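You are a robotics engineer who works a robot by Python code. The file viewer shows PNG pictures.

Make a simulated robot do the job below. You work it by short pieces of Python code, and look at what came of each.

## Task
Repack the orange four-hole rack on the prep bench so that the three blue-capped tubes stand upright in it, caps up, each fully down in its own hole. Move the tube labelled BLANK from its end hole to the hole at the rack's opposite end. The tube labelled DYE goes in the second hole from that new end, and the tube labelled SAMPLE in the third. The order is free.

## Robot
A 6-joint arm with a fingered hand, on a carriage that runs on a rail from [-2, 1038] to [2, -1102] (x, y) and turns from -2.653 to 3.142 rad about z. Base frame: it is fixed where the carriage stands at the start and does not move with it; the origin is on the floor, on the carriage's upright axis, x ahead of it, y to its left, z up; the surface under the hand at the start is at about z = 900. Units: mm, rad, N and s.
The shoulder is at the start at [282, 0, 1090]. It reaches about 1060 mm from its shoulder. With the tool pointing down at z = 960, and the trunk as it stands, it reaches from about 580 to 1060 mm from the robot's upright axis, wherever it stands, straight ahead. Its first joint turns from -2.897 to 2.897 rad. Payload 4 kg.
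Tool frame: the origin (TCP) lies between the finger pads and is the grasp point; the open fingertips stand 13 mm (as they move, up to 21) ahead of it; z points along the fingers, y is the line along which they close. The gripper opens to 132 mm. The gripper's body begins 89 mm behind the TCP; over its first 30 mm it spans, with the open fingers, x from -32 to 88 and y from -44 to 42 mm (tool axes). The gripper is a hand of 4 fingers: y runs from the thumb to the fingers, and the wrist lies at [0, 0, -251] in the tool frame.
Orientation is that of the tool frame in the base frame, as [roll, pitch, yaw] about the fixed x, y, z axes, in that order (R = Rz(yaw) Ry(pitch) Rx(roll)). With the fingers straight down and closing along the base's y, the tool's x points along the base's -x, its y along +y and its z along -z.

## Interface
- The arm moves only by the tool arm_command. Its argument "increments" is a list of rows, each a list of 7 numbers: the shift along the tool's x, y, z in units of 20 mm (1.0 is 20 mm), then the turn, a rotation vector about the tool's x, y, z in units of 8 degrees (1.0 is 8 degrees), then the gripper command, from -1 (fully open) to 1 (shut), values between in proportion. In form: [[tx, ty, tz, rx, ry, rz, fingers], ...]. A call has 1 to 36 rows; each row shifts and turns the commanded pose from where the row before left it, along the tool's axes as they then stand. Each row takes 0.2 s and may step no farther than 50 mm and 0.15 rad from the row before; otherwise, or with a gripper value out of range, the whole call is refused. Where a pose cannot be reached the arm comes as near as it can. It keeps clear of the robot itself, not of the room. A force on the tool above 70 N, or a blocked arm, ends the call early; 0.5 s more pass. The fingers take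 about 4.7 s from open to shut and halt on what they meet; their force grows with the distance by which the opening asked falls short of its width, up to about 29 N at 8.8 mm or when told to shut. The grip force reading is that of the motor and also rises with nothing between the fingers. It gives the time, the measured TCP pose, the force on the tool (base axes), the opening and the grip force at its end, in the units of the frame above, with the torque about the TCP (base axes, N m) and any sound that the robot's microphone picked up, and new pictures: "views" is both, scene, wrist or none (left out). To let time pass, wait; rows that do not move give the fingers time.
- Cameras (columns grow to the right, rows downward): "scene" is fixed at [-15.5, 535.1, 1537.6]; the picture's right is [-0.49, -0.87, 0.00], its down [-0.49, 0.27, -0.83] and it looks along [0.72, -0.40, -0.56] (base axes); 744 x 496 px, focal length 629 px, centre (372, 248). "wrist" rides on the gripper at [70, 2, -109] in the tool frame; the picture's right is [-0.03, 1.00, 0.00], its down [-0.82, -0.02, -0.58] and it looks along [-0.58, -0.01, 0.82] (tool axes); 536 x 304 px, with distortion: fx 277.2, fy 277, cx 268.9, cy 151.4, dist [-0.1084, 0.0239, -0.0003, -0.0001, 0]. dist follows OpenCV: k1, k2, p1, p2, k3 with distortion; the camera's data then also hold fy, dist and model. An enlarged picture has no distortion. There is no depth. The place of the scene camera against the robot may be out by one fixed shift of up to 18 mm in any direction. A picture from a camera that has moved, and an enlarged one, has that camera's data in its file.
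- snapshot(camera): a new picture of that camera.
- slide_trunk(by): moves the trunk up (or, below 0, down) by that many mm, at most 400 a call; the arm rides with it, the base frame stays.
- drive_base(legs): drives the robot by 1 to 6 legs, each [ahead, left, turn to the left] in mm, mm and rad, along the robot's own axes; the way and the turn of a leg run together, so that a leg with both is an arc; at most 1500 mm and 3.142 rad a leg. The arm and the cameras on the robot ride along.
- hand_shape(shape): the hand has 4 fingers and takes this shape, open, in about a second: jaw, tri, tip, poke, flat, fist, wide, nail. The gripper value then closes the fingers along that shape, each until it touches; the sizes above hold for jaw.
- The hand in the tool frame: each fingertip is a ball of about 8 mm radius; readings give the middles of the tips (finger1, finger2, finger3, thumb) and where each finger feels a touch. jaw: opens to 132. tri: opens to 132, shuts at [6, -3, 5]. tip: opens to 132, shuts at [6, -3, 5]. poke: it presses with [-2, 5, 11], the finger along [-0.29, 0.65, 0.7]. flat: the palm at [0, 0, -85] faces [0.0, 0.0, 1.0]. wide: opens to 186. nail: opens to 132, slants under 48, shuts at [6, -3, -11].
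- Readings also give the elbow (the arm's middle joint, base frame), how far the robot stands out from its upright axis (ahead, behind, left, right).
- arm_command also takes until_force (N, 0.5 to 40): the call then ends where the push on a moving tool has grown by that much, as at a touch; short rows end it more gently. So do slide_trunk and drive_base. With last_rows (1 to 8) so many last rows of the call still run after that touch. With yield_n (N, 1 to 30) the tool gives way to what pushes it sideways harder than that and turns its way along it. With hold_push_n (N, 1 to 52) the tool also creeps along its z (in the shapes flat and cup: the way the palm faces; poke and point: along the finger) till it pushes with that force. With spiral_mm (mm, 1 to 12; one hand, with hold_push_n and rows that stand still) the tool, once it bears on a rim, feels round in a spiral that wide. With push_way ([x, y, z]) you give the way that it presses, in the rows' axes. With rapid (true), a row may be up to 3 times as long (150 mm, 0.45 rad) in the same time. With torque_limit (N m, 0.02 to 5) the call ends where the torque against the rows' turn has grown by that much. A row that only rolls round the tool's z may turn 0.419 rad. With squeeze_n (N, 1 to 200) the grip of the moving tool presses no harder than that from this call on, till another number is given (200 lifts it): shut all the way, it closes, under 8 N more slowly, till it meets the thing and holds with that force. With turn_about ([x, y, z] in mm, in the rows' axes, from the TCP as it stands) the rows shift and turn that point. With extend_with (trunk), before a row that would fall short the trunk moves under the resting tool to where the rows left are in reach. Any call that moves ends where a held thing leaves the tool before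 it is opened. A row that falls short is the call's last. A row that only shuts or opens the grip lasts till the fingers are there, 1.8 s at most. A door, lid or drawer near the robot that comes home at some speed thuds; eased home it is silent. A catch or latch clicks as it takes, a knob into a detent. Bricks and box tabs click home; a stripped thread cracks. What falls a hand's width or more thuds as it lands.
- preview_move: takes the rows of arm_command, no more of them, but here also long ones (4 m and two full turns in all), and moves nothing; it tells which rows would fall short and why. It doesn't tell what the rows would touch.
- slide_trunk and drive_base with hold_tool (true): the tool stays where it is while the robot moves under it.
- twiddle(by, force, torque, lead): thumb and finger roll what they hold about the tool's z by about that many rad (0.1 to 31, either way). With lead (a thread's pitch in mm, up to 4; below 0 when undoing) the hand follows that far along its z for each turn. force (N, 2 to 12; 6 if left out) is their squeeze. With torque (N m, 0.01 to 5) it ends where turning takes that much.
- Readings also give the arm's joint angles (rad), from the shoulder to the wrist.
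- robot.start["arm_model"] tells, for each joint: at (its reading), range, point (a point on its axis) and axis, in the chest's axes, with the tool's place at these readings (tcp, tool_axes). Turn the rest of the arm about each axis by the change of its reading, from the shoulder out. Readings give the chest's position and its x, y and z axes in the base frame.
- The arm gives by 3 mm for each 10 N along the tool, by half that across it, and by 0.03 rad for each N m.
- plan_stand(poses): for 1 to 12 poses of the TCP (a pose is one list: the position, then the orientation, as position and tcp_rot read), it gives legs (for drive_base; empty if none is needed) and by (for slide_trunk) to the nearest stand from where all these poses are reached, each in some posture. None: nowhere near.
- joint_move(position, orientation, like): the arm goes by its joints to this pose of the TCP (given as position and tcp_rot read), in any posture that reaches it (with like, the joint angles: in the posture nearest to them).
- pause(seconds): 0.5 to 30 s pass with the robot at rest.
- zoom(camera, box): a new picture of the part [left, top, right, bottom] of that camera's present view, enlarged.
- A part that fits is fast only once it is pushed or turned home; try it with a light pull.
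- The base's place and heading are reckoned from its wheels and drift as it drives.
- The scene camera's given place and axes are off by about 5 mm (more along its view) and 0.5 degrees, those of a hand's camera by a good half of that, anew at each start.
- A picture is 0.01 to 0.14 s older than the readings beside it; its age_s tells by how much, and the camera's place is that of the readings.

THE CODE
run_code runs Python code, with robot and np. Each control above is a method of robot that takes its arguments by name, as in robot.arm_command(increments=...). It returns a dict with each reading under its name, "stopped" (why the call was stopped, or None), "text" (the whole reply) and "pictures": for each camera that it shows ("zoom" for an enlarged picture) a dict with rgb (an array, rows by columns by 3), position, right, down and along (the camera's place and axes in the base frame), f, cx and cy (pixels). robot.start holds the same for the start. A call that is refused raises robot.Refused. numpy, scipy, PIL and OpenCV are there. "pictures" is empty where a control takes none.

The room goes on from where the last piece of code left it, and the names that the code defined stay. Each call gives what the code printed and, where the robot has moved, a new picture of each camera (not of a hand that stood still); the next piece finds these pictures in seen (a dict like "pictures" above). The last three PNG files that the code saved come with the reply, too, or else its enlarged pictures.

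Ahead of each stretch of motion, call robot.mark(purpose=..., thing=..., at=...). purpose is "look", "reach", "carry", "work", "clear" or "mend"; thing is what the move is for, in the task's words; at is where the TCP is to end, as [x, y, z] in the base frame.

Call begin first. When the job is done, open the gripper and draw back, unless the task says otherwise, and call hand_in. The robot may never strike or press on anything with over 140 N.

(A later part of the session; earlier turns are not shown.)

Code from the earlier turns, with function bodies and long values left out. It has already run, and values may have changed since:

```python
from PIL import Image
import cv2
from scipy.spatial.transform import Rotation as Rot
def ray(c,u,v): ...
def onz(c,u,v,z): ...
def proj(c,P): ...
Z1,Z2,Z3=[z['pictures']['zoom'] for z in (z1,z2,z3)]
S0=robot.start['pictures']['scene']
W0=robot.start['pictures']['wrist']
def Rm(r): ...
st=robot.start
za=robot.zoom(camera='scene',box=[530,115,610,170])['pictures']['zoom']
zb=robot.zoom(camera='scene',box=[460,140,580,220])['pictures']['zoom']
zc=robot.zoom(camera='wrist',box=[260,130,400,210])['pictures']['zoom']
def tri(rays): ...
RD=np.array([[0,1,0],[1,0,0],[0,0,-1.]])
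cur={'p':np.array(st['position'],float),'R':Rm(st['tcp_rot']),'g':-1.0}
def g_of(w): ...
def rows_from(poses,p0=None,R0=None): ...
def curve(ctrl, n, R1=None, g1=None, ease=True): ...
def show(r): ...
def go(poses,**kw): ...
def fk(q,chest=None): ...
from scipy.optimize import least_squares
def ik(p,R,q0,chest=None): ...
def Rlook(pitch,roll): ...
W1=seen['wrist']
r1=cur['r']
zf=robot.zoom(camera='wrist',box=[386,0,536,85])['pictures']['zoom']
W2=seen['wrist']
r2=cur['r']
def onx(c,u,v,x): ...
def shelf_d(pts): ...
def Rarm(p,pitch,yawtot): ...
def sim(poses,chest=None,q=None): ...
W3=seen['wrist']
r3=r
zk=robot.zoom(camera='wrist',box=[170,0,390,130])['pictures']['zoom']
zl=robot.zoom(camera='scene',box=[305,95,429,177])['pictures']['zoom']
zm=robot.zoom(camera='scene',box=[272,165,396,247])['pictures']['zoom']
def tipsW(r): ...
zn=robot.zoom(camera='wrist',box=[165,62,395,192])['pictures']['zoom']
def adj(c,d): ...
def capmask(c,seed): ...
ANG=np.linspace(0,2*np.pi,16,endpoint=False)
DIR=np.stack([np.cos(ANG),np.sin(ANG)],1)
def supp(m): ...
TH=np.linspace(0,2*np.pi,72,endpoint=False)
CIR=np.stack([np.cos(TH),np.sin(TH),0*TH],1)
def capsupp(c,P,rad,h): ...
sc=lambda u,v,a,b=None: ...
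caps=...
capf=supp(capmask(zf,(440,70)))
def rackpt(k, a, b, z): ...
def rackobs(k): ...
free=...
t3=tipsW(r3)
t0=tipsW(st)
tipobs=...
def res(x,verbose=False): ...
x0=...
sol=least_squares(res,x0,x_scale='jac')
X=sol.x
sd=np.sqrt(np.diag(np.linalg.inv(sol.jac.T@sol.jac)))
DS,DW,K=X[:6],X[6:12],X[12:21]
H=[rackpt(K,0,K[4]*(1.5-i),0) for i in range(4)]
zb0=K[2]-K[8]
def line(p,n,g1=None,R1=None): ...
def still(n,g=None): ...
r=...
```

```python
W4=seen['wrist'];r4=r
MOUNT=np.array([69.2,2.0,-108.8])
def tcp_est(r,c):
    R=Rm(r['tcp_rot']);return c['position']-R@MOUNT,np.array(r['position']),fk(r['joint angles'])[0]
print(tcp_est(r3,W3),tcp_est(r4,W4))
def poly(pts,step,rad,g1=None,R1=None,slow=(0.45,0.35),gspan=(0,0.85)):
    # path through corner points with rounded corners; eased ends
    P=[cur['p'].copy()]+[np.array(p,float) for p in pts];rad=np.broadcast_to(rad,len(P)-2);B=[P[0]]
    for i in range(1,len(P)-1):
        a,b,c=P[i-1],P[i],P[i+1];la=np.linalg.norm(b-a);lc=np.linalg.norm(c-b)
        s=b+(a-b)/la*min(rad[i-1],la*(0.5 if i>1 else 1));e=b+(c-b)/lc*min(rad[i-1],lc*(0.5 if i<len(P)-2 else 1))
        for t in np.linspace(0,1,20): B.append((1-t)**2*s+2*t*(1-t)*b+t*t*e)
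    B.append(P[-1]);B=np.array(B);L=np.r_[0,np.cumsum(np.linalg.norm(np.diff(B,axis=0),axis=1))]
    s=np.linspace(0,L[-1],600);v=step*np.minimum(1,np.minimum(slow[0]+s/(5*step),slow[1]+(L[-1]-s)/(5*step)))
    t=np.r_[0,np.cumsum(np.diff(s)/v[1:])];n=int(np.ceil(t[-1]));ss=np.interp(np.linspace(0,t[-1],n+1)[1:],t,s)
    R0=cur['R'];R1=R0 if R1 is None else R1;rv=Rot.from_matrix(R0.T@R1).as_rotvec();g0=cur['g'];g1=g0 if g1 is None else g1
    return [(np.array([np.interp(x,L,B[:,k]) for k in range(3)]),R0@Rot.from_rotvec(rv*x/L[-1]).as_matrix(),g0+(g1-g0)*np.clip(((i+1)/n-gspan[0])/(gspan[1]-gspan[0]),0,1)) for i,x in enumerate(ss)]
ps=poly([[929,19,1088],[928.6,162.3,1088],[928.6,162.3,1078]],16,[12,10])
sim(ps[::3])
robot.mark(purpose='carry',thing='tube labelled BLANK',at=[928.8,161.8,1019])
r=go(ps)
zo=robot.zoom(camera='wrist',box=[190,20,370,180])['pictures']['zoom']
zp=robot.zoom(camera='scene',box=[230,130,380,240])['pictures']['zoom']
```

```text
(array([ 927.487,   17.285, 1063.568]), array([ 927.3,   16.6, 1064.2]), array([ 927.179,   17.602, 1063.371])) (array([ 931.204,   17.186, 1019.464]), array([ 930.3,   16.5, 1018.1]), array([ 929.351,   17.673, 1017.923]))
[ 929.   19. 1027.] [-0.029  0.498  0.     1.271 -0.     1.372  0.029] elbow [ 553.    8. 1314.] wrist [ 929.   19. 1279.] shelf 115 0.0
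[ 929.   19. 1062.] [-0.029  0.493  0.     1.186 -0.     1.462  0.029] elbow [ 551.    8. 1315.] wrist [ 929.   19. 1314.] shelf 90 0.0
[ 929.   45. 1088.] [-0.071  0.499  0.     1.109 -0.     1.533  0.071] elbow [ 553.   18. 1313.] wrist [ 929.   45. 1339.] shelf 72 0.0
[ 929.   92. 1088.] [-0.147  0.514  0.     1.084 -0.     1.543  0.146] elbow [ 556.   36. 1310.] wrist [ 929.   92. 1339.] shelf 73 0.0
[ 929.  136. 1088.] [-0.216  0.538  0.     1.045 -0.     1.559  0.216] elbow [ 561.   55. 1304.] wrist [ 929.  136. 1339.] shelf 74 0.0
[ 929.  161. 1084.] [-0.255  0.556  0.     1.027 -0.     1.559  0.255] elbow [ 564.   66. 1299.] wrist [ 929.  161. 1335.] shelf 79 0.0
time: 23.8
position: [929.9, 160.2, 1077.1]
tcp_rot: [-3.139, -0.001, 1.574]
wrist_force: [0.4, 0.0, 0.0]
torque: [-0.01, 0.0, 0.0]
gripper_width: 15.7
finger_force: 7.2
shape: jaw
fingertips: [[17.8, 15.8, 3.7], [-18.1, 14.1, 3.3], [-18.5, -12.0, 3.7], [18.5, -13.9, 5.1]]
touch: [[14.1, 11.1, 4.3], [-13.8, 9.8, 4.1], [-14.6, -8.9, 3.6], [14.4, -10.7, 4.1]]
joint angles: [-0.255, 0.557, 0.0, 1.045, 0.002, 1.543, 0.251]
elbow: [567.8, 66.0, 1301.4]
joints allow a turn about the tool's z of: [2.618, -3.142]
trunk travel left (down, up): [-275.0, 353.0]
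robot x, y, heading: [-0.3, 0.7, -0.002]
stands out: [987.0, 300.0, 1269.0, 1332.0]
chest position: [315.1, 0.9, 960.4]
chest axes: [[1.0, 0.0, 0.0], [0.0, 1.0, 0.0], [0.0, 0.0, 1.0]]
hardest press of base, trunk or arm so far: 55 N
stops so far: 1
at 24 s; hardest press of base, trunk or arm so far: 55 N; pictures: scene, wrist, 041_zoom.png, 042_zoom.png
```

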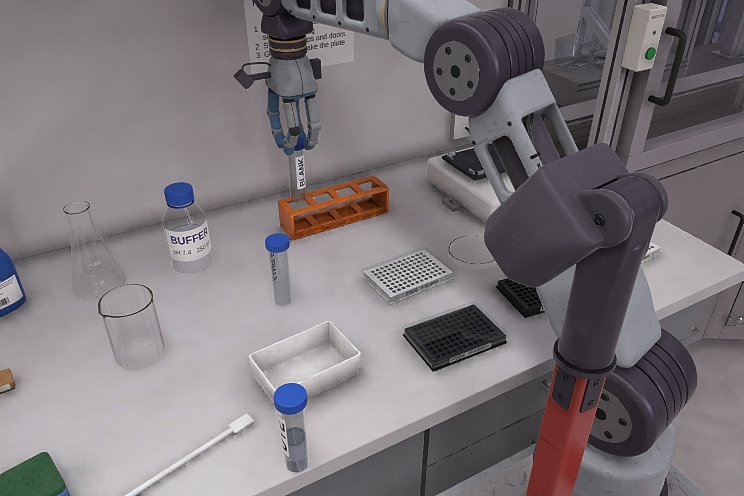

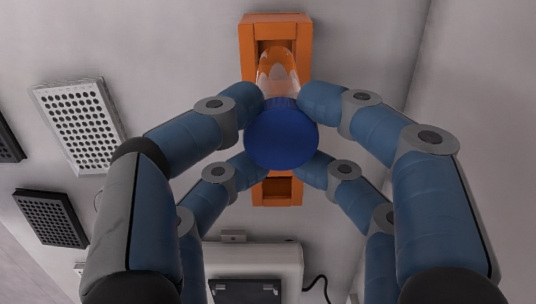

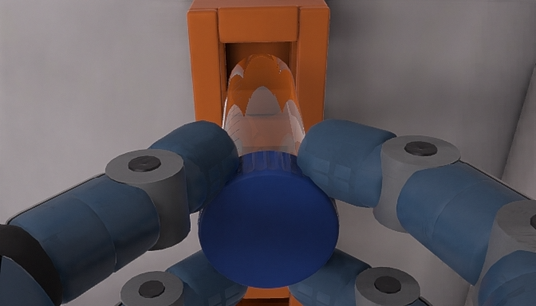

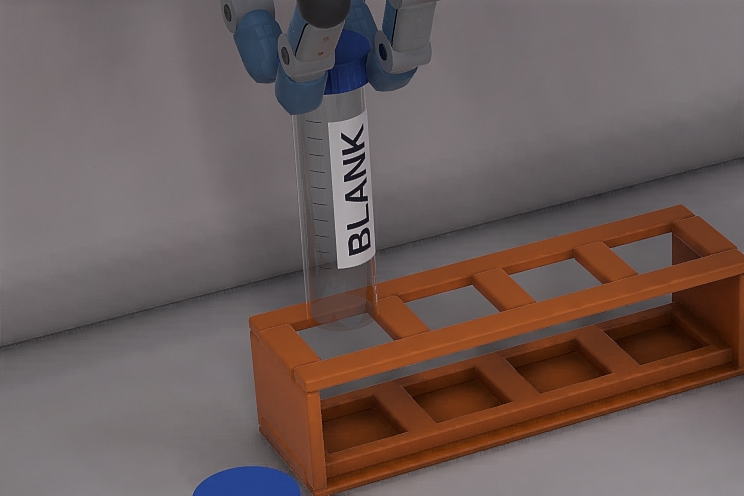

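```python
def overlay(c,D,hole,zbot,name,s=2,off=(0,0),rt=14.5,gain=1.5):
    ca=adj(c,D);im=cv2.resize(np.clip(c['rgb']*gain,0,255).astype(np.uint8),None,fx=s,fy=s,interpolation=cv2.INTER_CUBIC)
    def dots(P,col):
        for u,v in (proj(ca,P)+.5)*s-.5: cv2.circle(im,(int(round(u)),int(round(v))),1,col,-1)
    h=K[5]/2;sq=np.array([[h,h,0],[h,-h,0],[-h,-h,0],[-h,h,0],[h,h,0]])
    dots(np.concatenate([np.linspace(hole+sq[i],hole+sq[i+1],9) for i in range(4)]),(0,255,0))
    dots(np.array([hole[0]+off[0],hole[1]+off[1],zbot])+rt*CIR[::2],(255,255,0))
    Image.fromarray(im).save(name)
zo=robot.zoom(camera='wrist',box=[225,10,325,100])['pictures']['zoom']
zp=robot.zoom(camera='scene',box=[240,150,364,232])['pictures']['zoom']
overlay(zo,DW,H[0],963,'a.png',2.5);overlay(zp,DS,H[0],963,'b.png')
print(tcp_est(r,seen['wrist']))
```

```text
(array([ 930.939,  162.202, 1077.636]), array([ 929.9,  160.2, 1077.1]), array([ 928.76 ,  161.442, 1075.981]))
at 24 s; hardest press of base, trunk or arm so far: 55 N; pictures: a.png, b.png
```

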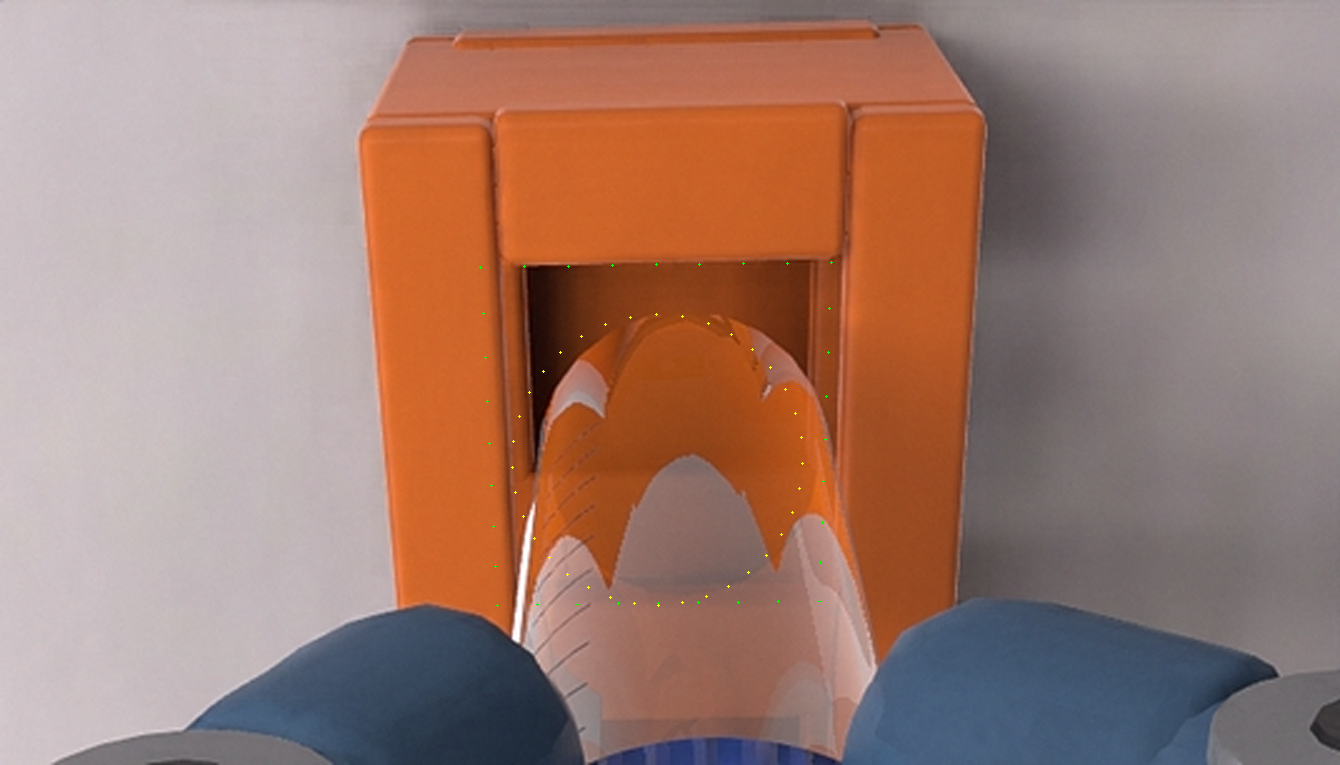

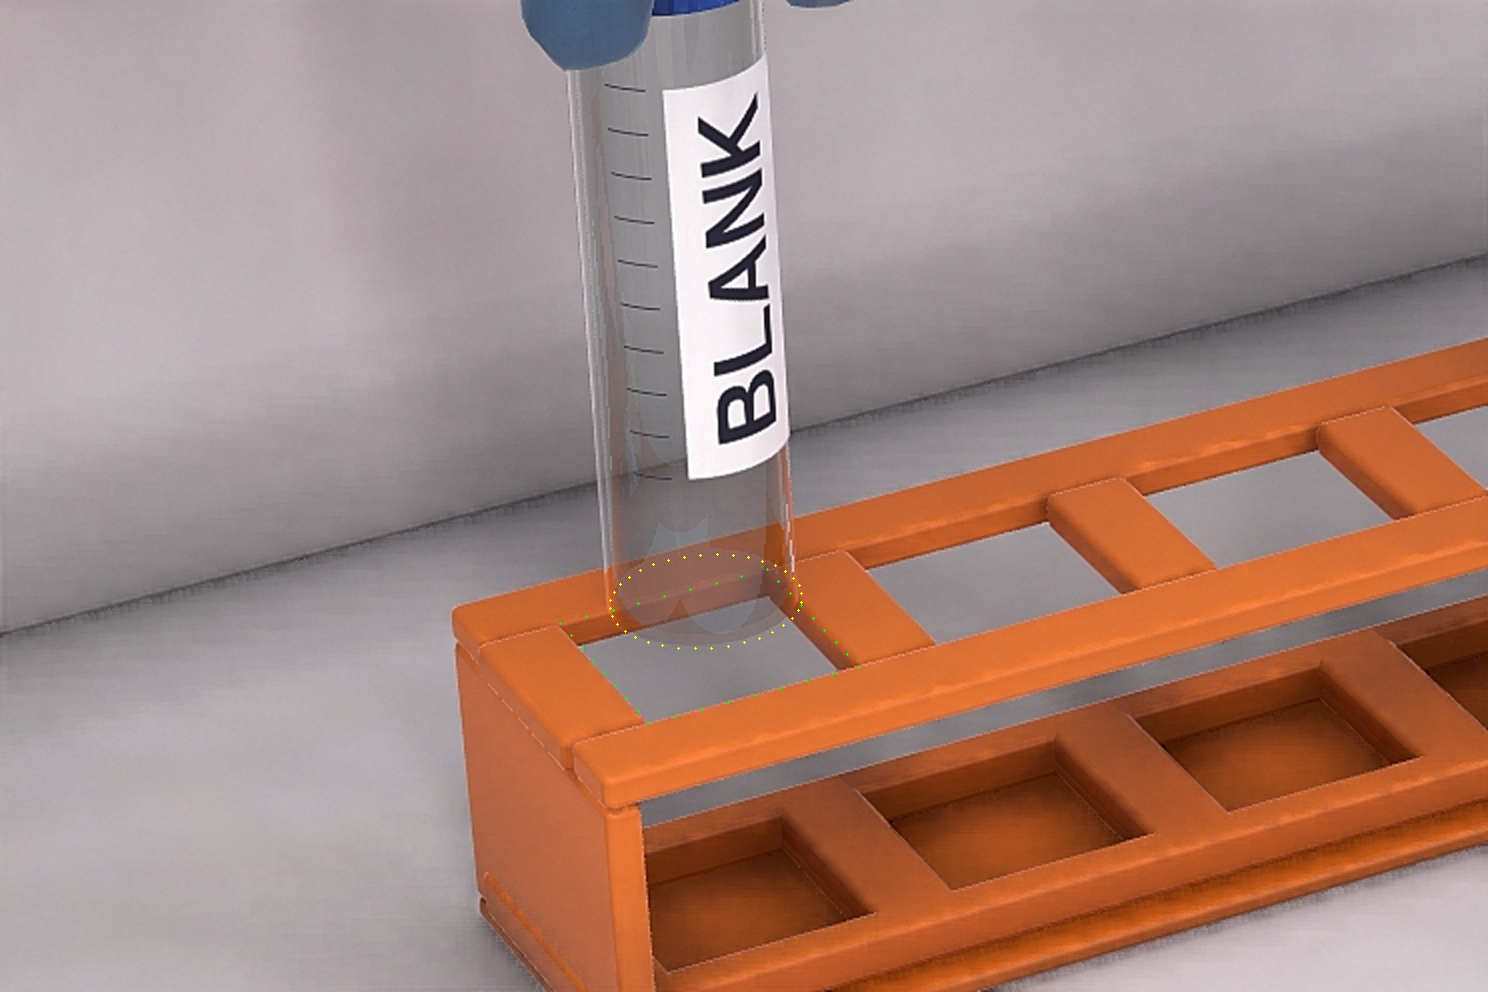

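```python
def insert(x,y,zend):
    z0=cur['p'][2];zs=list(np.arange(z0-3,zend+6,-5))
    zs+=list(np.linspace(zs[-1],zend,5)[1:])
    return go([(np.array([x,y,z]),cur['R'],cur['g']) for z in zs],until_force=3)
r=insert(927.4,162.1,1017.0)
zp=robot.zoom(camera='scene',box=[235,145,385,245])['pictures']['zoom']
overlay(zp,DS,H[0],904,'b.png')
```

```text
time: 27.0
position: [927.4, 161.7, 1017.5]
tcp_rot: [-3.139, -0.001, 1.574]
wrist_force: [0.0, 0.0, 1.2]
torque: [0.01, 0.01, -0.02]
gripper_width: 16.0
finger_force: 7.6
shape: jaw
fingertips: [[17.8, 15.8, 3.7], [-18.0, 13.5, 5.2], [-18.5, -12.0, 3.7], [18.1, -13.6, 3.7]]
touch: [[14.3, 11.5, 3.7], [-14.0, 10.5, 5.1], [-14.1, -8.1, 4.5], [13.4, -10.0, 4.0]]
joint angles: [-0.257, 0.552, 0.0, 1.213, 0.002, 1.381, 0.251]
elbow: [564.6, 63.7, 1298.6]
joints allow a turn about the tool's z of: [2.618, -3.142]
trunk travel left (down, up): [-275.0, 353.0]
robot x, y, heading: [-0.3, 0.7, -0.002]
stands out: [985.0, 300.0, 1269.0, 1332.0]
chest position: [315.0, 0.9, 960.4]
chest axes: [[1.0, 0.0, 0.0001], [0.0, 1.0, 0.0], [-0.0001, 0.0, 1.0]]
hardest press of base, trunk or arm so far: 55 N
stops so far: 1
at 27 s; hardest press of base, trunk or arm so far: 55 N; pictures: scene, wrist, b.png
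```

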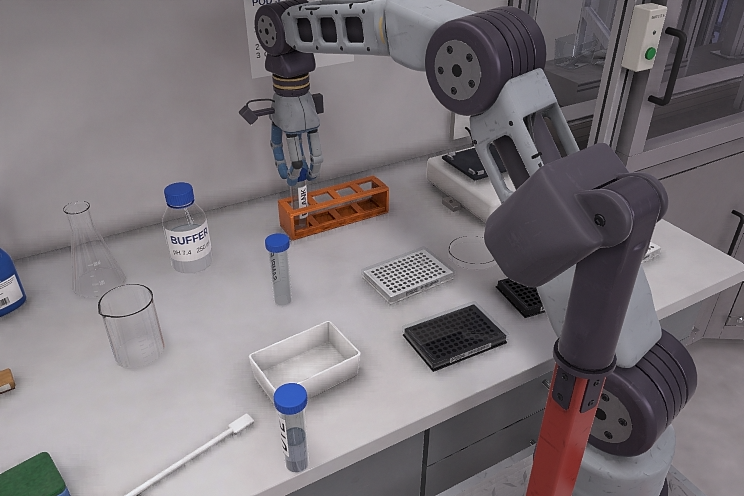

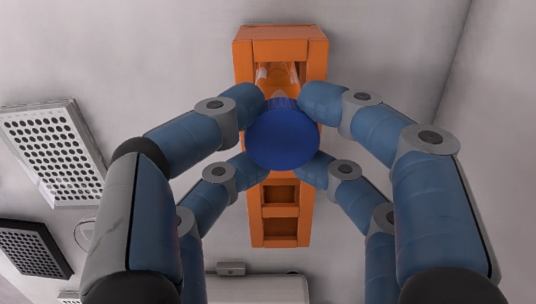

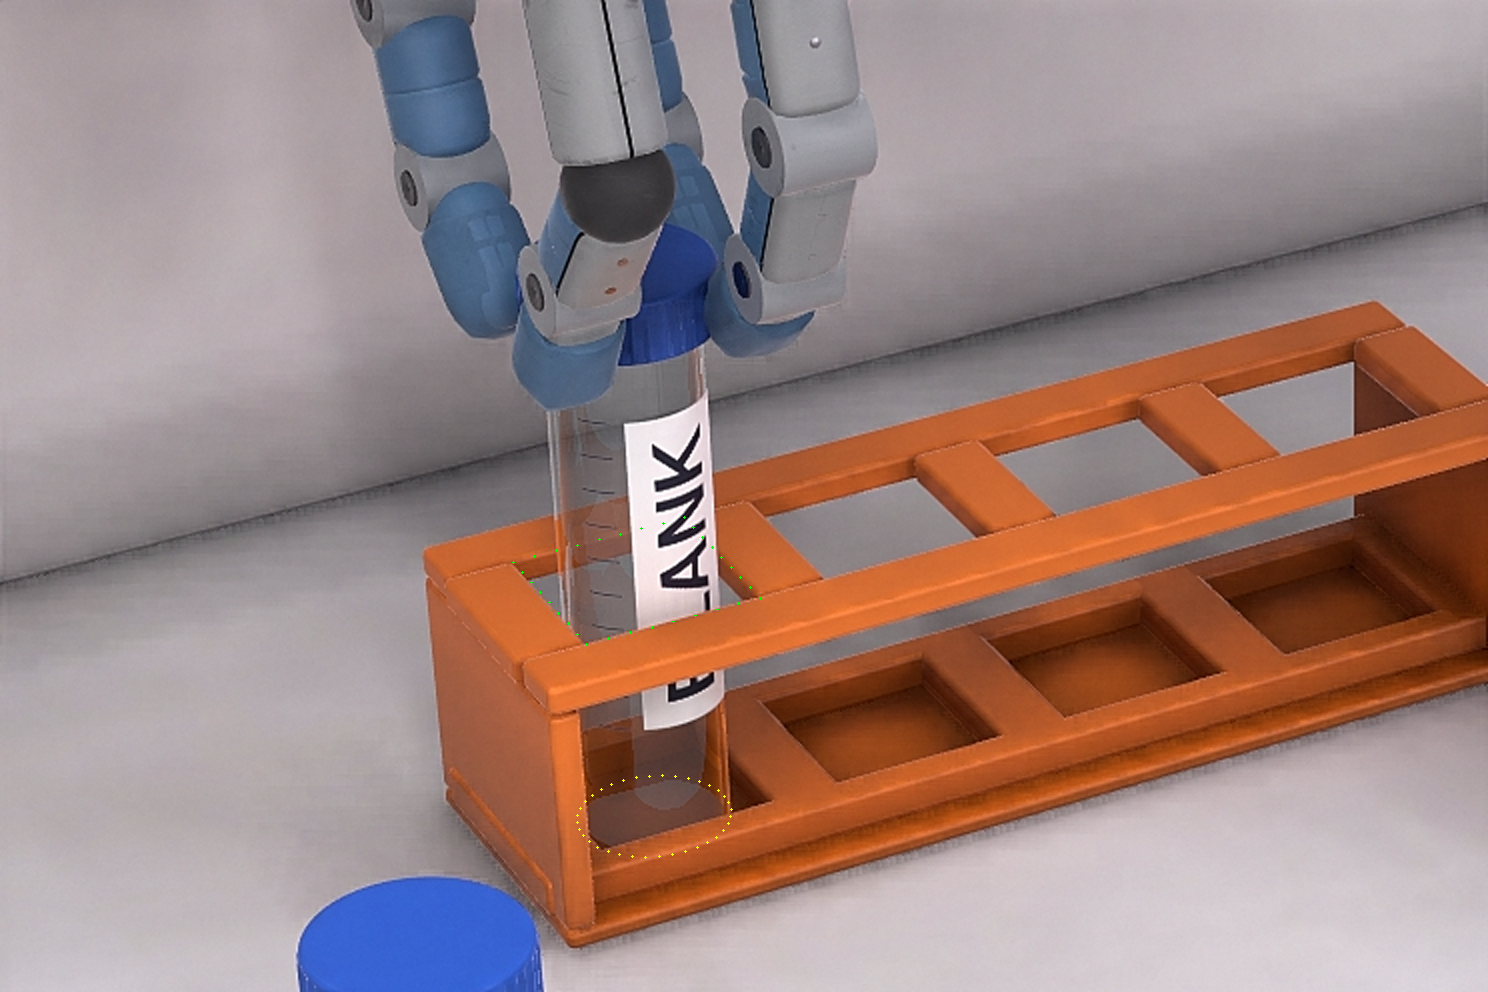

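```python
robot.mark(purpose='clear',thing='tube labelled BLANK',at=[927.4,162,1055])
r=go(still(1,g_of(48)))
assert r['gripper_width']>38
ps=poly([[927.4,162.1,1066],[743.5,273.6,1066],[743.5,273.6,1048]],24,[22,16],g1=g_of(48))
sim(ps[::3])
robot.mark(purpose='reach',thing='tube labelled SAMPLE',at=[743.5,273,1016])
r=go(ps)
zq=robot.zoom(camera='wrist',box=[200,40,360,170])['pictures']['zoom']
zr=robot.zoom(camera='scene',box=[215,160,395,310])['pictures']['zoom']
```

```text
time: 28.6
position: [928.1, 161.2, 1015.1]
tcp_rot: [-3.139, -0.001, 1.574]
wrist_force: [-0.3, 0.0, 0.6]
mean force: [-0.09, 0.04, 1.36]
torque: [0.02, 0.02, 0.02]
gripper_width: 47.9
finger_force: 0.2
shape: jaw
fingertips: [[18.2, 31.3, 4.8], [-18.6, 31.3, 5.6], [-17.3, -32.9, 6.2], [18.6, -31.7, 4.9]]
joint angles: [-0.255, 0.553, 0.0, 1.213, 0.002, 1.381, 0.251]
elbow: [564.6, 63.7, 1298.6]
joints allow a turn about the tool's z of: [2.618, -3.142]
trunk travel left (down, up): [-275.0, 353.0]
robot x, y, heading: [-0.3, 0.7, -0.002]
stands out: [995.0, 300.0, 1269.0, 1332.0]
chest position: [315.1, 0.9, 960.4]
chest axes: [[1.0, 0.0, 0.0], [0.0, 1.0, 0.0], [0.0, 0.0, 1.0]]
hardest press of base, trunk or arm so far: 55 N
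stops so far: 1
[ 927.  162. 1028.] [-0.257  0.55   0.     1.183 -0.     1.409  0.257] elbow [ 562.   66. 1301.] wrist [ 927.  162. 1280.] shelf 118 0.0
[ 909.  173. 1066.] [-0.283  0.505  0.     1.159 -0.     1.478  0.283] elbow [ 546.   68. 1312.] wrist [ 909.  173. 1317.] shelf 90 0.0
[ 850.  209. 1066.] [-0.372  0.384  0.     1.348 -0.     1.409  0.372] elbow [ 498.   72. 1338.] wrist [ 850.  209. 1317.] shelf 93 0.0
[ 791.  245. 1066.] [-0.474  0.287  0.     1.491 -0.     1.363  0.474] elbow [ 456.   73. 1356.] wrist [ 791.  245. 1317.] shelf 107 0.0
[ 750.  270. 1065.] [-0.553  0.231  0.     1.573 -0.     1.337  0.553] elbow [ 431.   73. 1364.] wrist [ 750.  270. 1316.] shelf 130 0.0
time: 32.1
position: [744.6, 271.0, 1046.1]
tcp_rot: [-3.141, 0.0, 1.574]
wrist_force: [0.4, -0.4, 0.4]
torque: [0.01, -0.02, 0.01]
gripper_width: 47.3
finger_force: 0.1
shape: jaw
fingertips: [[18.2, 31.3, 4.8], [-18.4, 32.3, 5.2], [-17.3, -32.9, 6.2], [18.6, -31.7, 4.9]]
joint angles: [-0.564, 0.229, 0.0, 1.627, 0.0, 1.288, 0.56]
elbow: [429.2, 72.9, 1366.7]
joints allow a turn about the tool's z of: [2.443, -3.491]
trunk travel left (down, up): [-275.0, 353.0]
robot x, y, heading: [-0.3, 0.7, -0.002]
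stands out: [811.0, 300.0, 1269.0, 1332.0]
chest position: [315.1, 0.9, 960.4]
chest axes: [[1.0, 0.0, 0.0], [0.0, 1.0, 0.0], [0.0, 0.0, 1.0]]
hardest press of base, trunk or arm so far: 55 N
stops so far: 1
at 32 s; hardest press of base, trunk or arm so far: 55 N; pictures: scene, wrist, 051_zoom.png, 052_zoom.png
```

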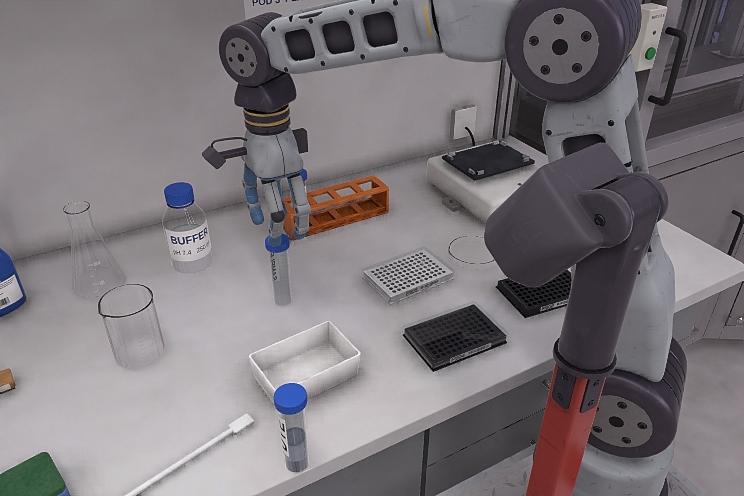

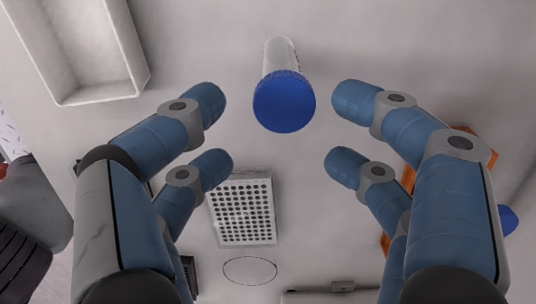

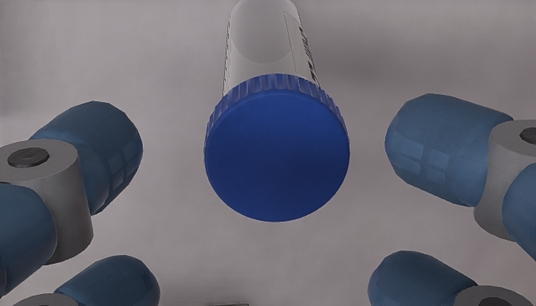

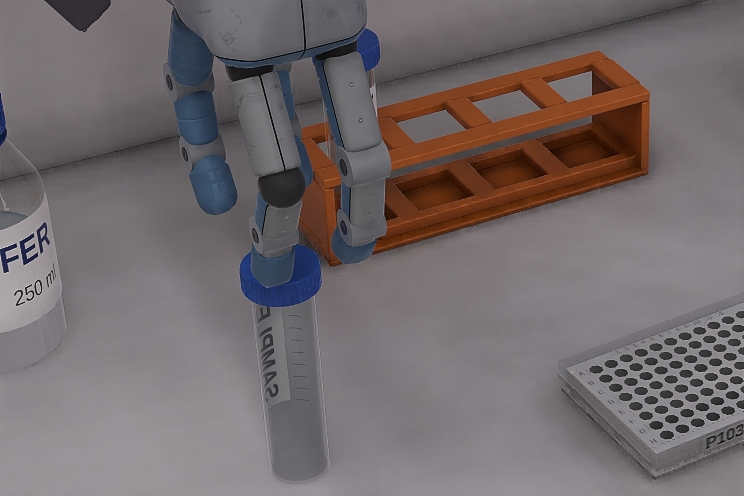

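```python
def capfit(c,seed):
    ca=adj(c,DW);sp=supp(capmask(c,seed))
    s=least_squares(lambda p:capsupp(ca,p,X[24],X[25])-sp,onz(ca,*seed,1018))
    tcp=c['position']-cur['R']@np.array([69.89,2.19,-108.17])
    return s.x,s.x-tcp,np.abs(s.fun).max()
print(capfit(zk,(265,228)))
print(capfit(zq,(277,155)),tcp_est(r,zq),cur['p'])
print(tri([ray(adj(zq,DW),277.5,155),ray(adj(Z2,DS),358,98)]))
```

```text
(array([ 928.925,   18.403, 1019.331]), array([  1.915,   1.693, -44.799]), np.float64(2.1167131174117486))
(array([ 747.572,  273.533, 1017.351]), array([  4.062,   2.423, -30.379]), np.float64(0.5603860568520531)) (array([ 743.857,  271.794, 1047.101]), array([ 744.6,  271. , 1046.1]), array([ 743.305,  271.812, 1045.472])) [ 743.5  273.6 1048. ]
(array([ 748.017,  272.35 , 1013.435]), [array([ 0.011,  0.901, -0.432]), array([-0.011, -0.901,  0.432])])
at 32 s; hardest press of base, trunk or arm so far: 55 N; pictures: none, as the robot has not moved
```

```python
r=go(line([747.2,275.4,1016],5,g_of(40),RD))
if r['stopped'] is None:
    r=go(still(2,1.0),squeeze_n=10)
z=robot.zoom(camera='scene',box=[215,200,345,315])
```

```text
time: 33.5
position: [748.4, 273.4, 1016.2]
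tcp_rot: [-3.141, 0.0, 1.574]
wrist_force: [-0.6, -0.5, 0.4]
torque: [0.02, 0.0, 0.0]
gripper_width: 39.2
finger_force: 0.1
shape: jaw
fingertips: [[18.0, 28.3, 4.8], [-18.0, 27.9, 5.3], [-18.1, -27.9, 4.4], [19.3, -27.9, 6.2]]
joint angles: [-0.564, 0.255, 0.0, 1.676, 0.0, 1.213, 0.56]
elbow: [438.9, 77.7, 1362.0]
joints allow a turn about the tool's z of: [2.443, -3.491]
trunk travel left (down, up): [-275.0, 353.0]
robot x, y, heading: [-0.3, 0.7, -0.002]
stands out: [812.0, 300.0, 1269.0, 1332.0]
chest position: [315.0, 0.9, 960.4]
chest axes: [[1.0, 0.0, 0.0], [0.0, 1.0, 0.0], [0.0, 0.0, 1.0]]
hardest press of base, trunk or arm so far: 55 N
stops so far: 1
time: 35.4
position: [748.4, 273.4, 1016.2]
tcp_rot: [-3.141, 0.0, 1.574]
wrist_force: [-0.7, -0.1, 0.5]
mean force: [0.0, -0.21, 0.05]
torque: [-0.01, 0.01, 0.01]
gripper_width: 11.0
finger_force: 7.4
shape: jaw
fingertips: [[17.7, 15.0, 4.6], [-17.6, 15.1, 4.8], [-17.7, -13.2, 5.1], [18.8, -10.4, 4.3]]
touch: [[13.9, 11.9, 4.9], [-14.7, 11.1, 4.1], [-13.4, -8.3, 4.4], [14.8, -8.5, 4.3]]
joint angles: [-0.564, 0.253, 0.0, 1.676, 0.0, 1.213, 0.56]
elbow: [438.9, 77.7, 1362.0]
joints allow a turn about the tool's z of: [2.443, -3.491]
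trunk travel left (down, up): [-275.0, 353.0]
robot x, y, heading: [-0.3, 0.7, -0.002]
stands out: [805.0, 300.0, 1269.0, 1332.0]
chest position: [315.1, 0.9, 960.4]
chest axes: [[1.0, 0.0, 0.0], [0.0, 1.0, 0.0], [0.0, 0.0, 1.0]]
hardest press of base, trunk or arm so far: 55 N
stops so far: 1
at 35 s; hardest press of base, trunk or arm so far: 55 N; pictures: scene, wrist, 056_zoom.png
```

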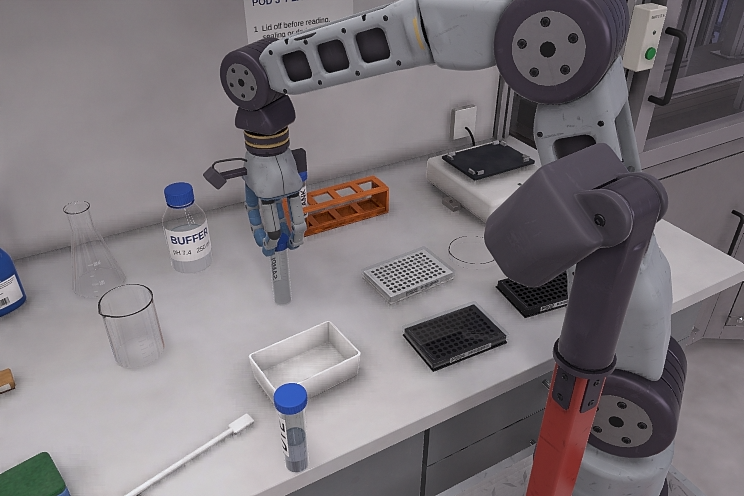

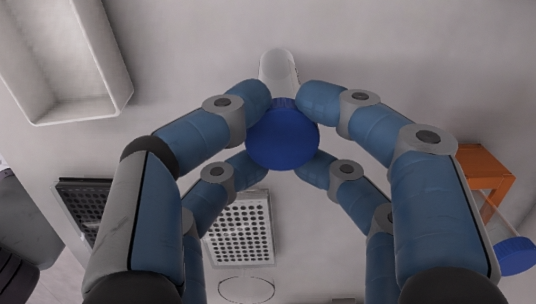

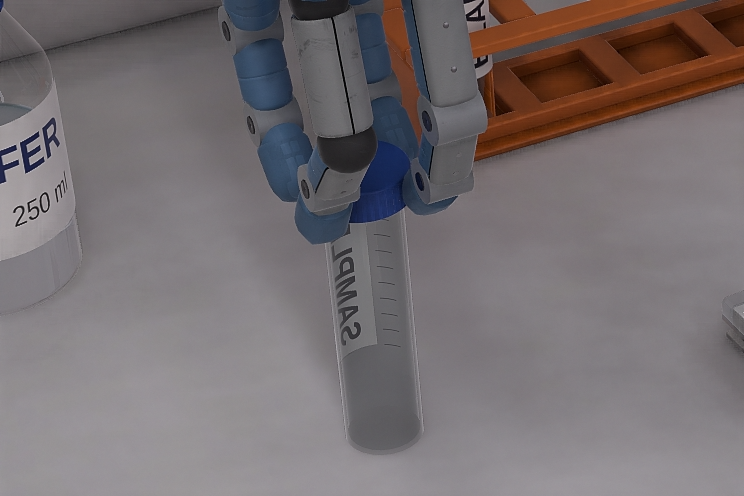

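```python
ps=poly([[747.2,275.4,1055],[835,105,1088],[927.6,66.5,1088],[927.6,66.5,1078.5]],22,[25,70,9])
sim(ps[::3])
robot.mark(purpose='carry',thing='tube labelled SAMPLE',at=[928.5,65.8,1019])
r=go(ps)
zo=robot.zoom(camera='wrist',box=[225,10,325,100])['pictures']['zoom']
zp=robot.zoom(camera='scene',box=[280,135,404,217])['pictures']['zoom']
overlay(zo,DW,H[2],963,'a.png',2.5);overlay(zp,DS,H[2],963,'b.png')
```

```text
[ 747.  275. 1026.] [-0.566  0.249  0.     1.651 -0.     1.242  0.566] elbow [ 436.   78. 1361.] wrist [ 747.  275. 1278.] shelf 162 0.0
[ 759.  253. 1059.] [-0.517  0.231  0.     1.588 -0.     1.323  0.516] elbow [ 433.   68. 1364.] wrist [ 759.  253. 1311.] shelf 129 0.0
[ 787.  198. 1070.] [-0.395  0.23   0.     1.56  -0.     1.352  0.395] elbow [ 440.   53. 1364.] wrist [ 787.  198. 1321.] shelf 105 0.0
[ 817.  143. 1080.] [-0.276  0.252  0.     1.502 -0.     1.387  0.276] elbow [ 454.   40. 1361.] wrist [ 817.  143. 1332.] shelf 85 0.0
[ 859.   98. 1087.] [-0.176  0.329  0.     1.375 -0.     1.438  0.176] elbow [ 487.   32. 1349.] wrist [ 859.   98. 1339.] shelf 72 0.0
[ 906.   75. 1088.] [-0.126  0.442  0.     1.2   -0.     1.499  0.125] elbow [ 531.   28. 1326.] wrist [ 906.   75. 1339.] shelf 70 0.0
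[ 928.   66. 1078.] [-0.107  0.499  0.     1.134 -0.     1.508  0.107] elbow [ 552.   26. 1313.] wrist [ 928.   66. 1330.] shelf 79 0.0
time: 39.7
position: [929.7, 65.2, 1078.7]
tcp_rot: [-3.141, 0.0, 1.574]
wrist_force: [-0.7, 0.2, -0.9]
torque: [0.01, -0.05, 0.02]
gripper_width: 11.1
finger_force: 7.0
shape: jaw
fingertips: [[17.7, 15.0, 4.6], [-17.6, 15.1, 4.8], [-17.7, -13.2, 5.1], [18.8, -10.4, 4.3]]
touch: [[14.3, 12.0, 4.3], [-13.9, 10.5, 4.9], [-14.0, -10.2, 4.0], [15.3, -8.3, 5.1]]
joint angles: [-0.106, 0.503, 0.0, 1.131, 0.0, 1.51, 0.103]
elbow: [555.3, 25.6, 1312.2]
joints allow a turn about the tool's z of: [2.793, -2.967]
trunk travel left (down, up): [-275.0, 353.0]
robot x, y, heading: [-0.3, 0.7, -0.002]
stands out: [985.0, 300.0, 1269.0, 1332.0]
chest position: [315.1, 0.9, 960.4]
chest axes: [[1.0, 0.0, 0.0], [0.0, 1.0, 0.0], [0.0, 0.0, 1.0]]
hardest press of base, trunk or arm so far: 55 N
stops so far: 1
at 40 s; hardest press of base, trunk or arm so far: 55 N; pictures: scene, wrist, a.png, b.png
```

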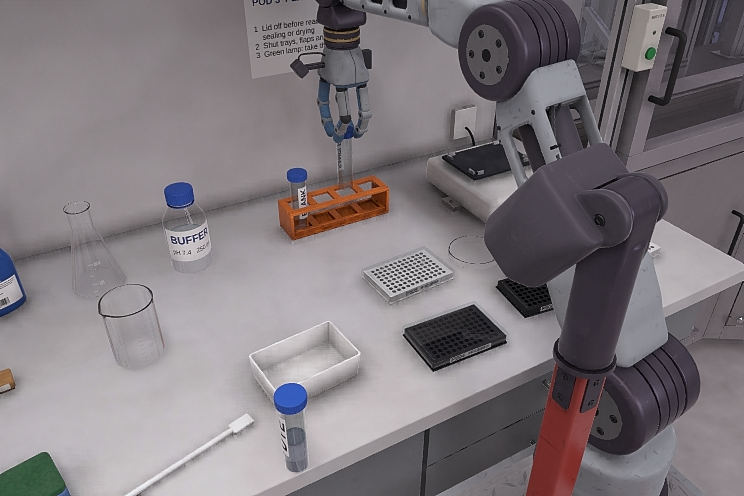

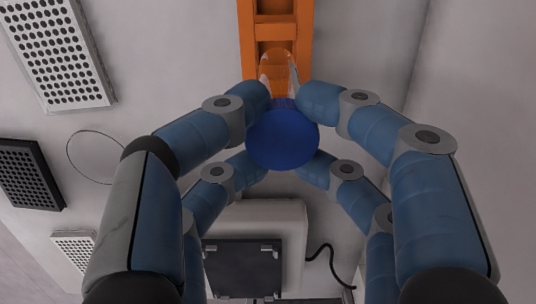

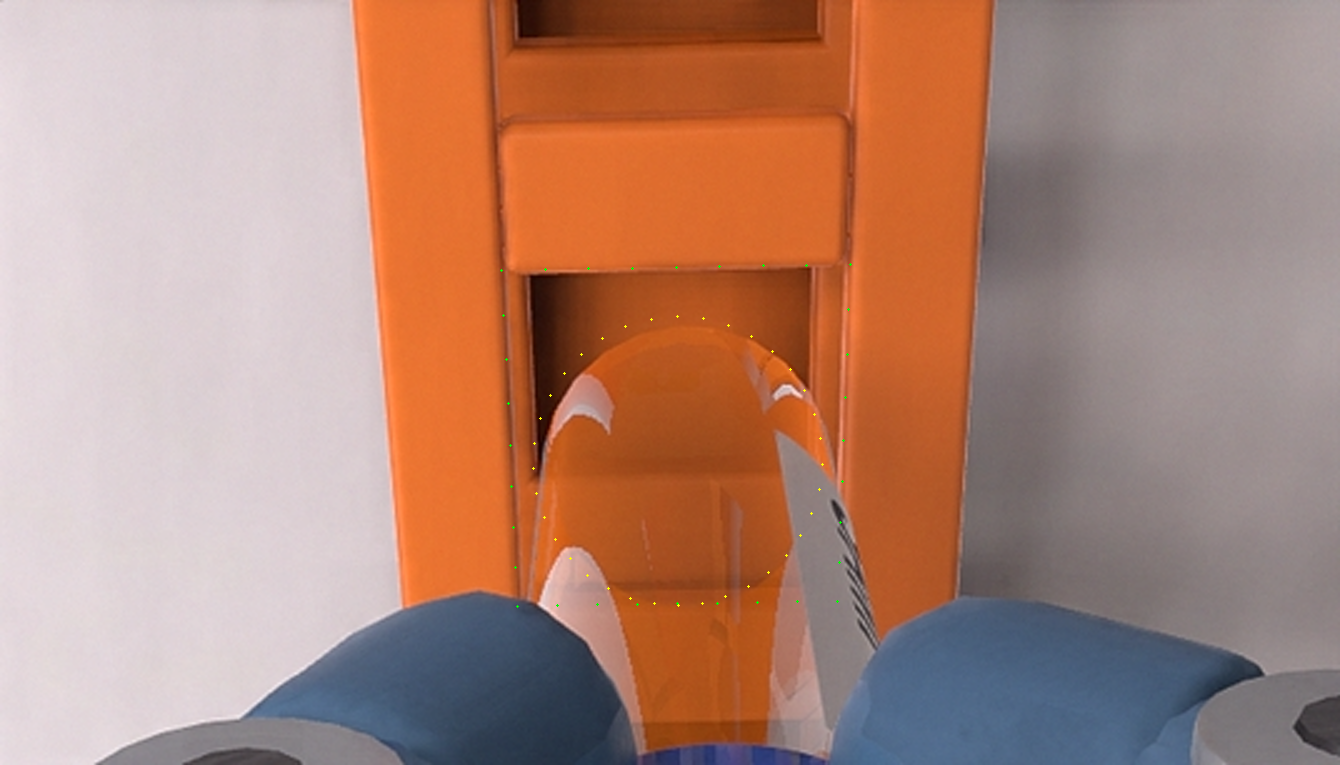

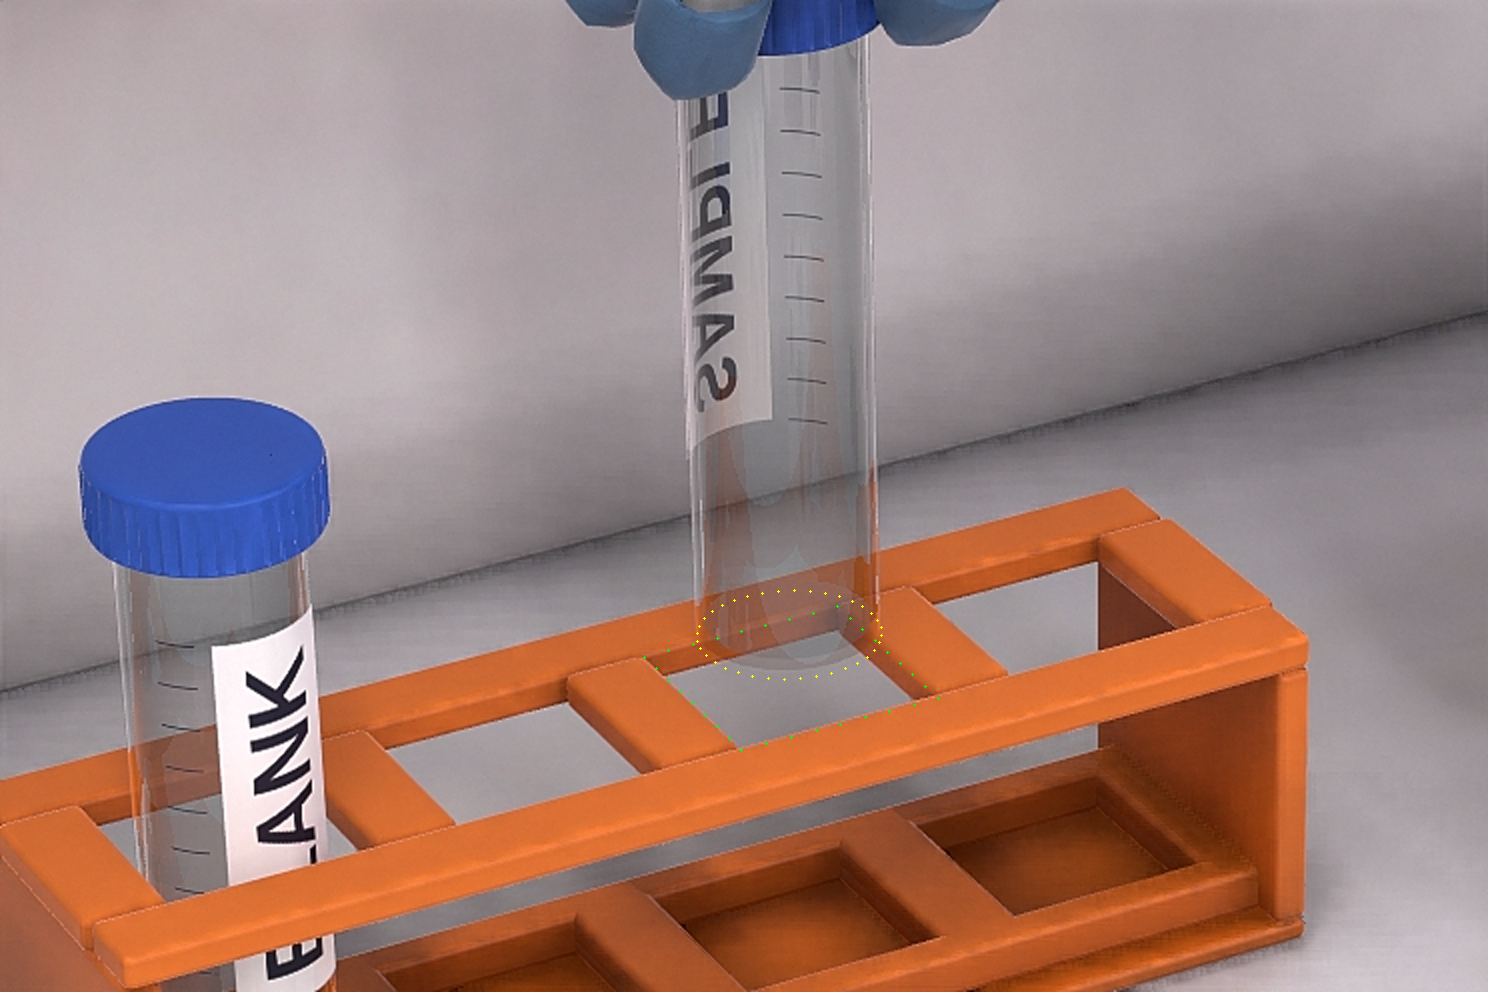

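```python
r=insert(926.9,66.5,1016.8)
zp=robot.zoom(camera='scene',box=[275,135,405,240])['pictures']['zoom']
overlay(zp,DS,H[2],904,'b.png')
# the robot's own mast, from its shift when the trunk sank
sh=np.array([33.6,0.9,-128.8]);Sa=adj(S0,DS)
for a,b in (((697,44),(600,220)),((540,80),(486,232)),((650,255),(584,360))):
    p,d=ray(Sa,*a);print('mast',tri([(p+sh,d),ray(Sa,*b)])[0])
ps=poly([[926.9,66.5,1068],[451,377,1068],[451,377,1048]],30,[24,16],g1=g_of(48))
sim(ps[::2]+ps[-1:])
print(robot.preview_move(increments=rows_from(ps+[(np.array([451,377,1015.]),RD,0)]))['text'])
```

```text
time: 43.3
position: [927.9, 65.5, 1018.2]
tcp_rot: [-3.141, 0.0, 1.574]
wrist_force: [0.4, 0.2, 1.2]
torque: [0.03, 0.0, 0.0]
gripper_width: 10.7
finger_force: 7.9
shape: jaw
fingertips: [[17.7, 15.0, 4.6], [-17.6, 15.1, 4.8], [-17.7, -13.2, 5.1], [18.8, -10.4, 4.3]]
touch: [[13.7, 10.6, 3.5], [-13.4, 10.9, 5.0], [-13.8, -9.2, 4.0], [15.0, -8.3, 5.3]]
joint angles: [-0.106, 0.504, 0.0, 1.286, 0.0, 1.351, 0.103]
elbow: [555.6, 26.7, 1312.8]
joints allow a turn about the tool's z of: [2.793, -2.967]
trunk travel left (down, up): [-275.0, 353.0]
robot x, y, heading: [-0.3, 0.7, -0.002]
stands out: [984.0, 300.0, 1269.0, 1332.0]
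chest position: [315.0, 0.9, 960.4]
chest axes: [[1.0, 0.0, 0.0], [0.0, 1.0, 0.0], [0.0, 0.0, 1.0]]
hardest press of base, trunk or arm so far: 55 N
stops so far: 1
stopped in row 15: the force on the tool changed by as much as was asked; the commanded pose now lies on the row's line, as far along as the tool got
mast [ 237.291  210.522 1302.244]
mast [ 303.357  254.976 1269.816]
mast [ 248.883  176.259 1145.061]
[ 928.   66. 1033.] [-0.105  0.502  0.     1.251 -0.     1.389  0.102] elbow [ 553.   26. 1313.] wrist [ 928.   66. 1284.] shelf 112 0.0
[ 917.   73. 1066.] [-0.119  0.471  0.     1.213  0.     1.458  0.116] elbow [ 541.   28. 1320.] wrist [ 917.   73. 1317.] shelf 88 0.0
[ 871.  103. 1068.] [-0.181  0.364  0.     1.374  0.     1.404  0.178] elbow [ 500.   35. 1342.] wrist [ 871.  103. 1319.] shelf 88 0.0
[ 823.  134. 1068.] [-0.257  0.264  0.     1.519  0.     1.36   0.253] elbow [ 459.   39. 1359.] wrist [ 823.  134. 1319.] shelf 96 0.0
[ 775.  166. 1068.] [-0.344  0.176  0.     1.637  0.     1.329  0.341] elbow [ 422.   39. 1371.] wrist [ 775.  166. 1319.] shelf 112 0.0
[ 726.  197. 1068.] [-0.445  0.101  0.     1.732  0.     1.309  0.442] elbow [ 389.   36. 1378.] wrist [ 726.  197. 1319.] shelf 144 0.0
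[ 678.  229. 1068.] [-0.56   0.038  0.     1.807  0.     1.297  0.557] elbow [ 363.   31. 1383.] wrist [ 678.  229. 1319.] shelf 183 0.0
[ 630.  260. 1068.] [-0.689 -0.011  0.     1.861  0.     1.291  0.686] elbow [ 343.   24. 1385.] wrist [ 630.  260. 1319.] shelf 225 0.0
[ 581.  292. 1068.] [-0.829 -0.042  0.     1.895  0.     1.289  0.826] elbow [ 330.   17. 1386.] wrist [ 582.  292. 1319.] shelf 270 0.0
[ 533.  323. 1068.] [-0.976 -0.054  0.     1.908  0.     1.288  0.972] elbow [ 325.   15. 1386.] wrist [ 533.  323. 1319.] shelf 316 0.0
[ 490.  352. 1068.] [-1.108 -0.048  0.     1.901  0.     1.288  1.105] elbow [ 324.   19. 1386.] wrist [ 490.  352. 1319.] shelf 357 0.0
[ 460.  371. 1067.] [-1.198 -0.034  0.     1.889  0.001  1.287  1.194] elbow [ 324.   25. 1386.] wrist [ 460.  371. 1319.] shelf 386 0.0
[ 451.  377. 1048.] [-1.223 -0.02   0.     1.925  0.001  1.236  1.22 ] elbow [ 326.   31. 1385.] wrist [ 451.  377. 1299.] shelf 400 0.0
[ 451.  377. 1048.] [-1.223 -0.02   0.     1.925  0.001  1.236  1.22 ] elbow [ 326.   31. 1385.] wrist [ 451.  377. 1299.] shelf 400 0.0
every row is in reach
fingertips at the last pose, as now bent (base frame): [[466.0, 395.0, 1011.0], [466.0, 359.0, 1011.0], [438.0, 359.0, 1011.0], [440.0, 396.0, 1011.0]]
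at 43 s; hardest press of base, trunk or arm so far: 55 N; pictures: scene, wrist, b.png
```

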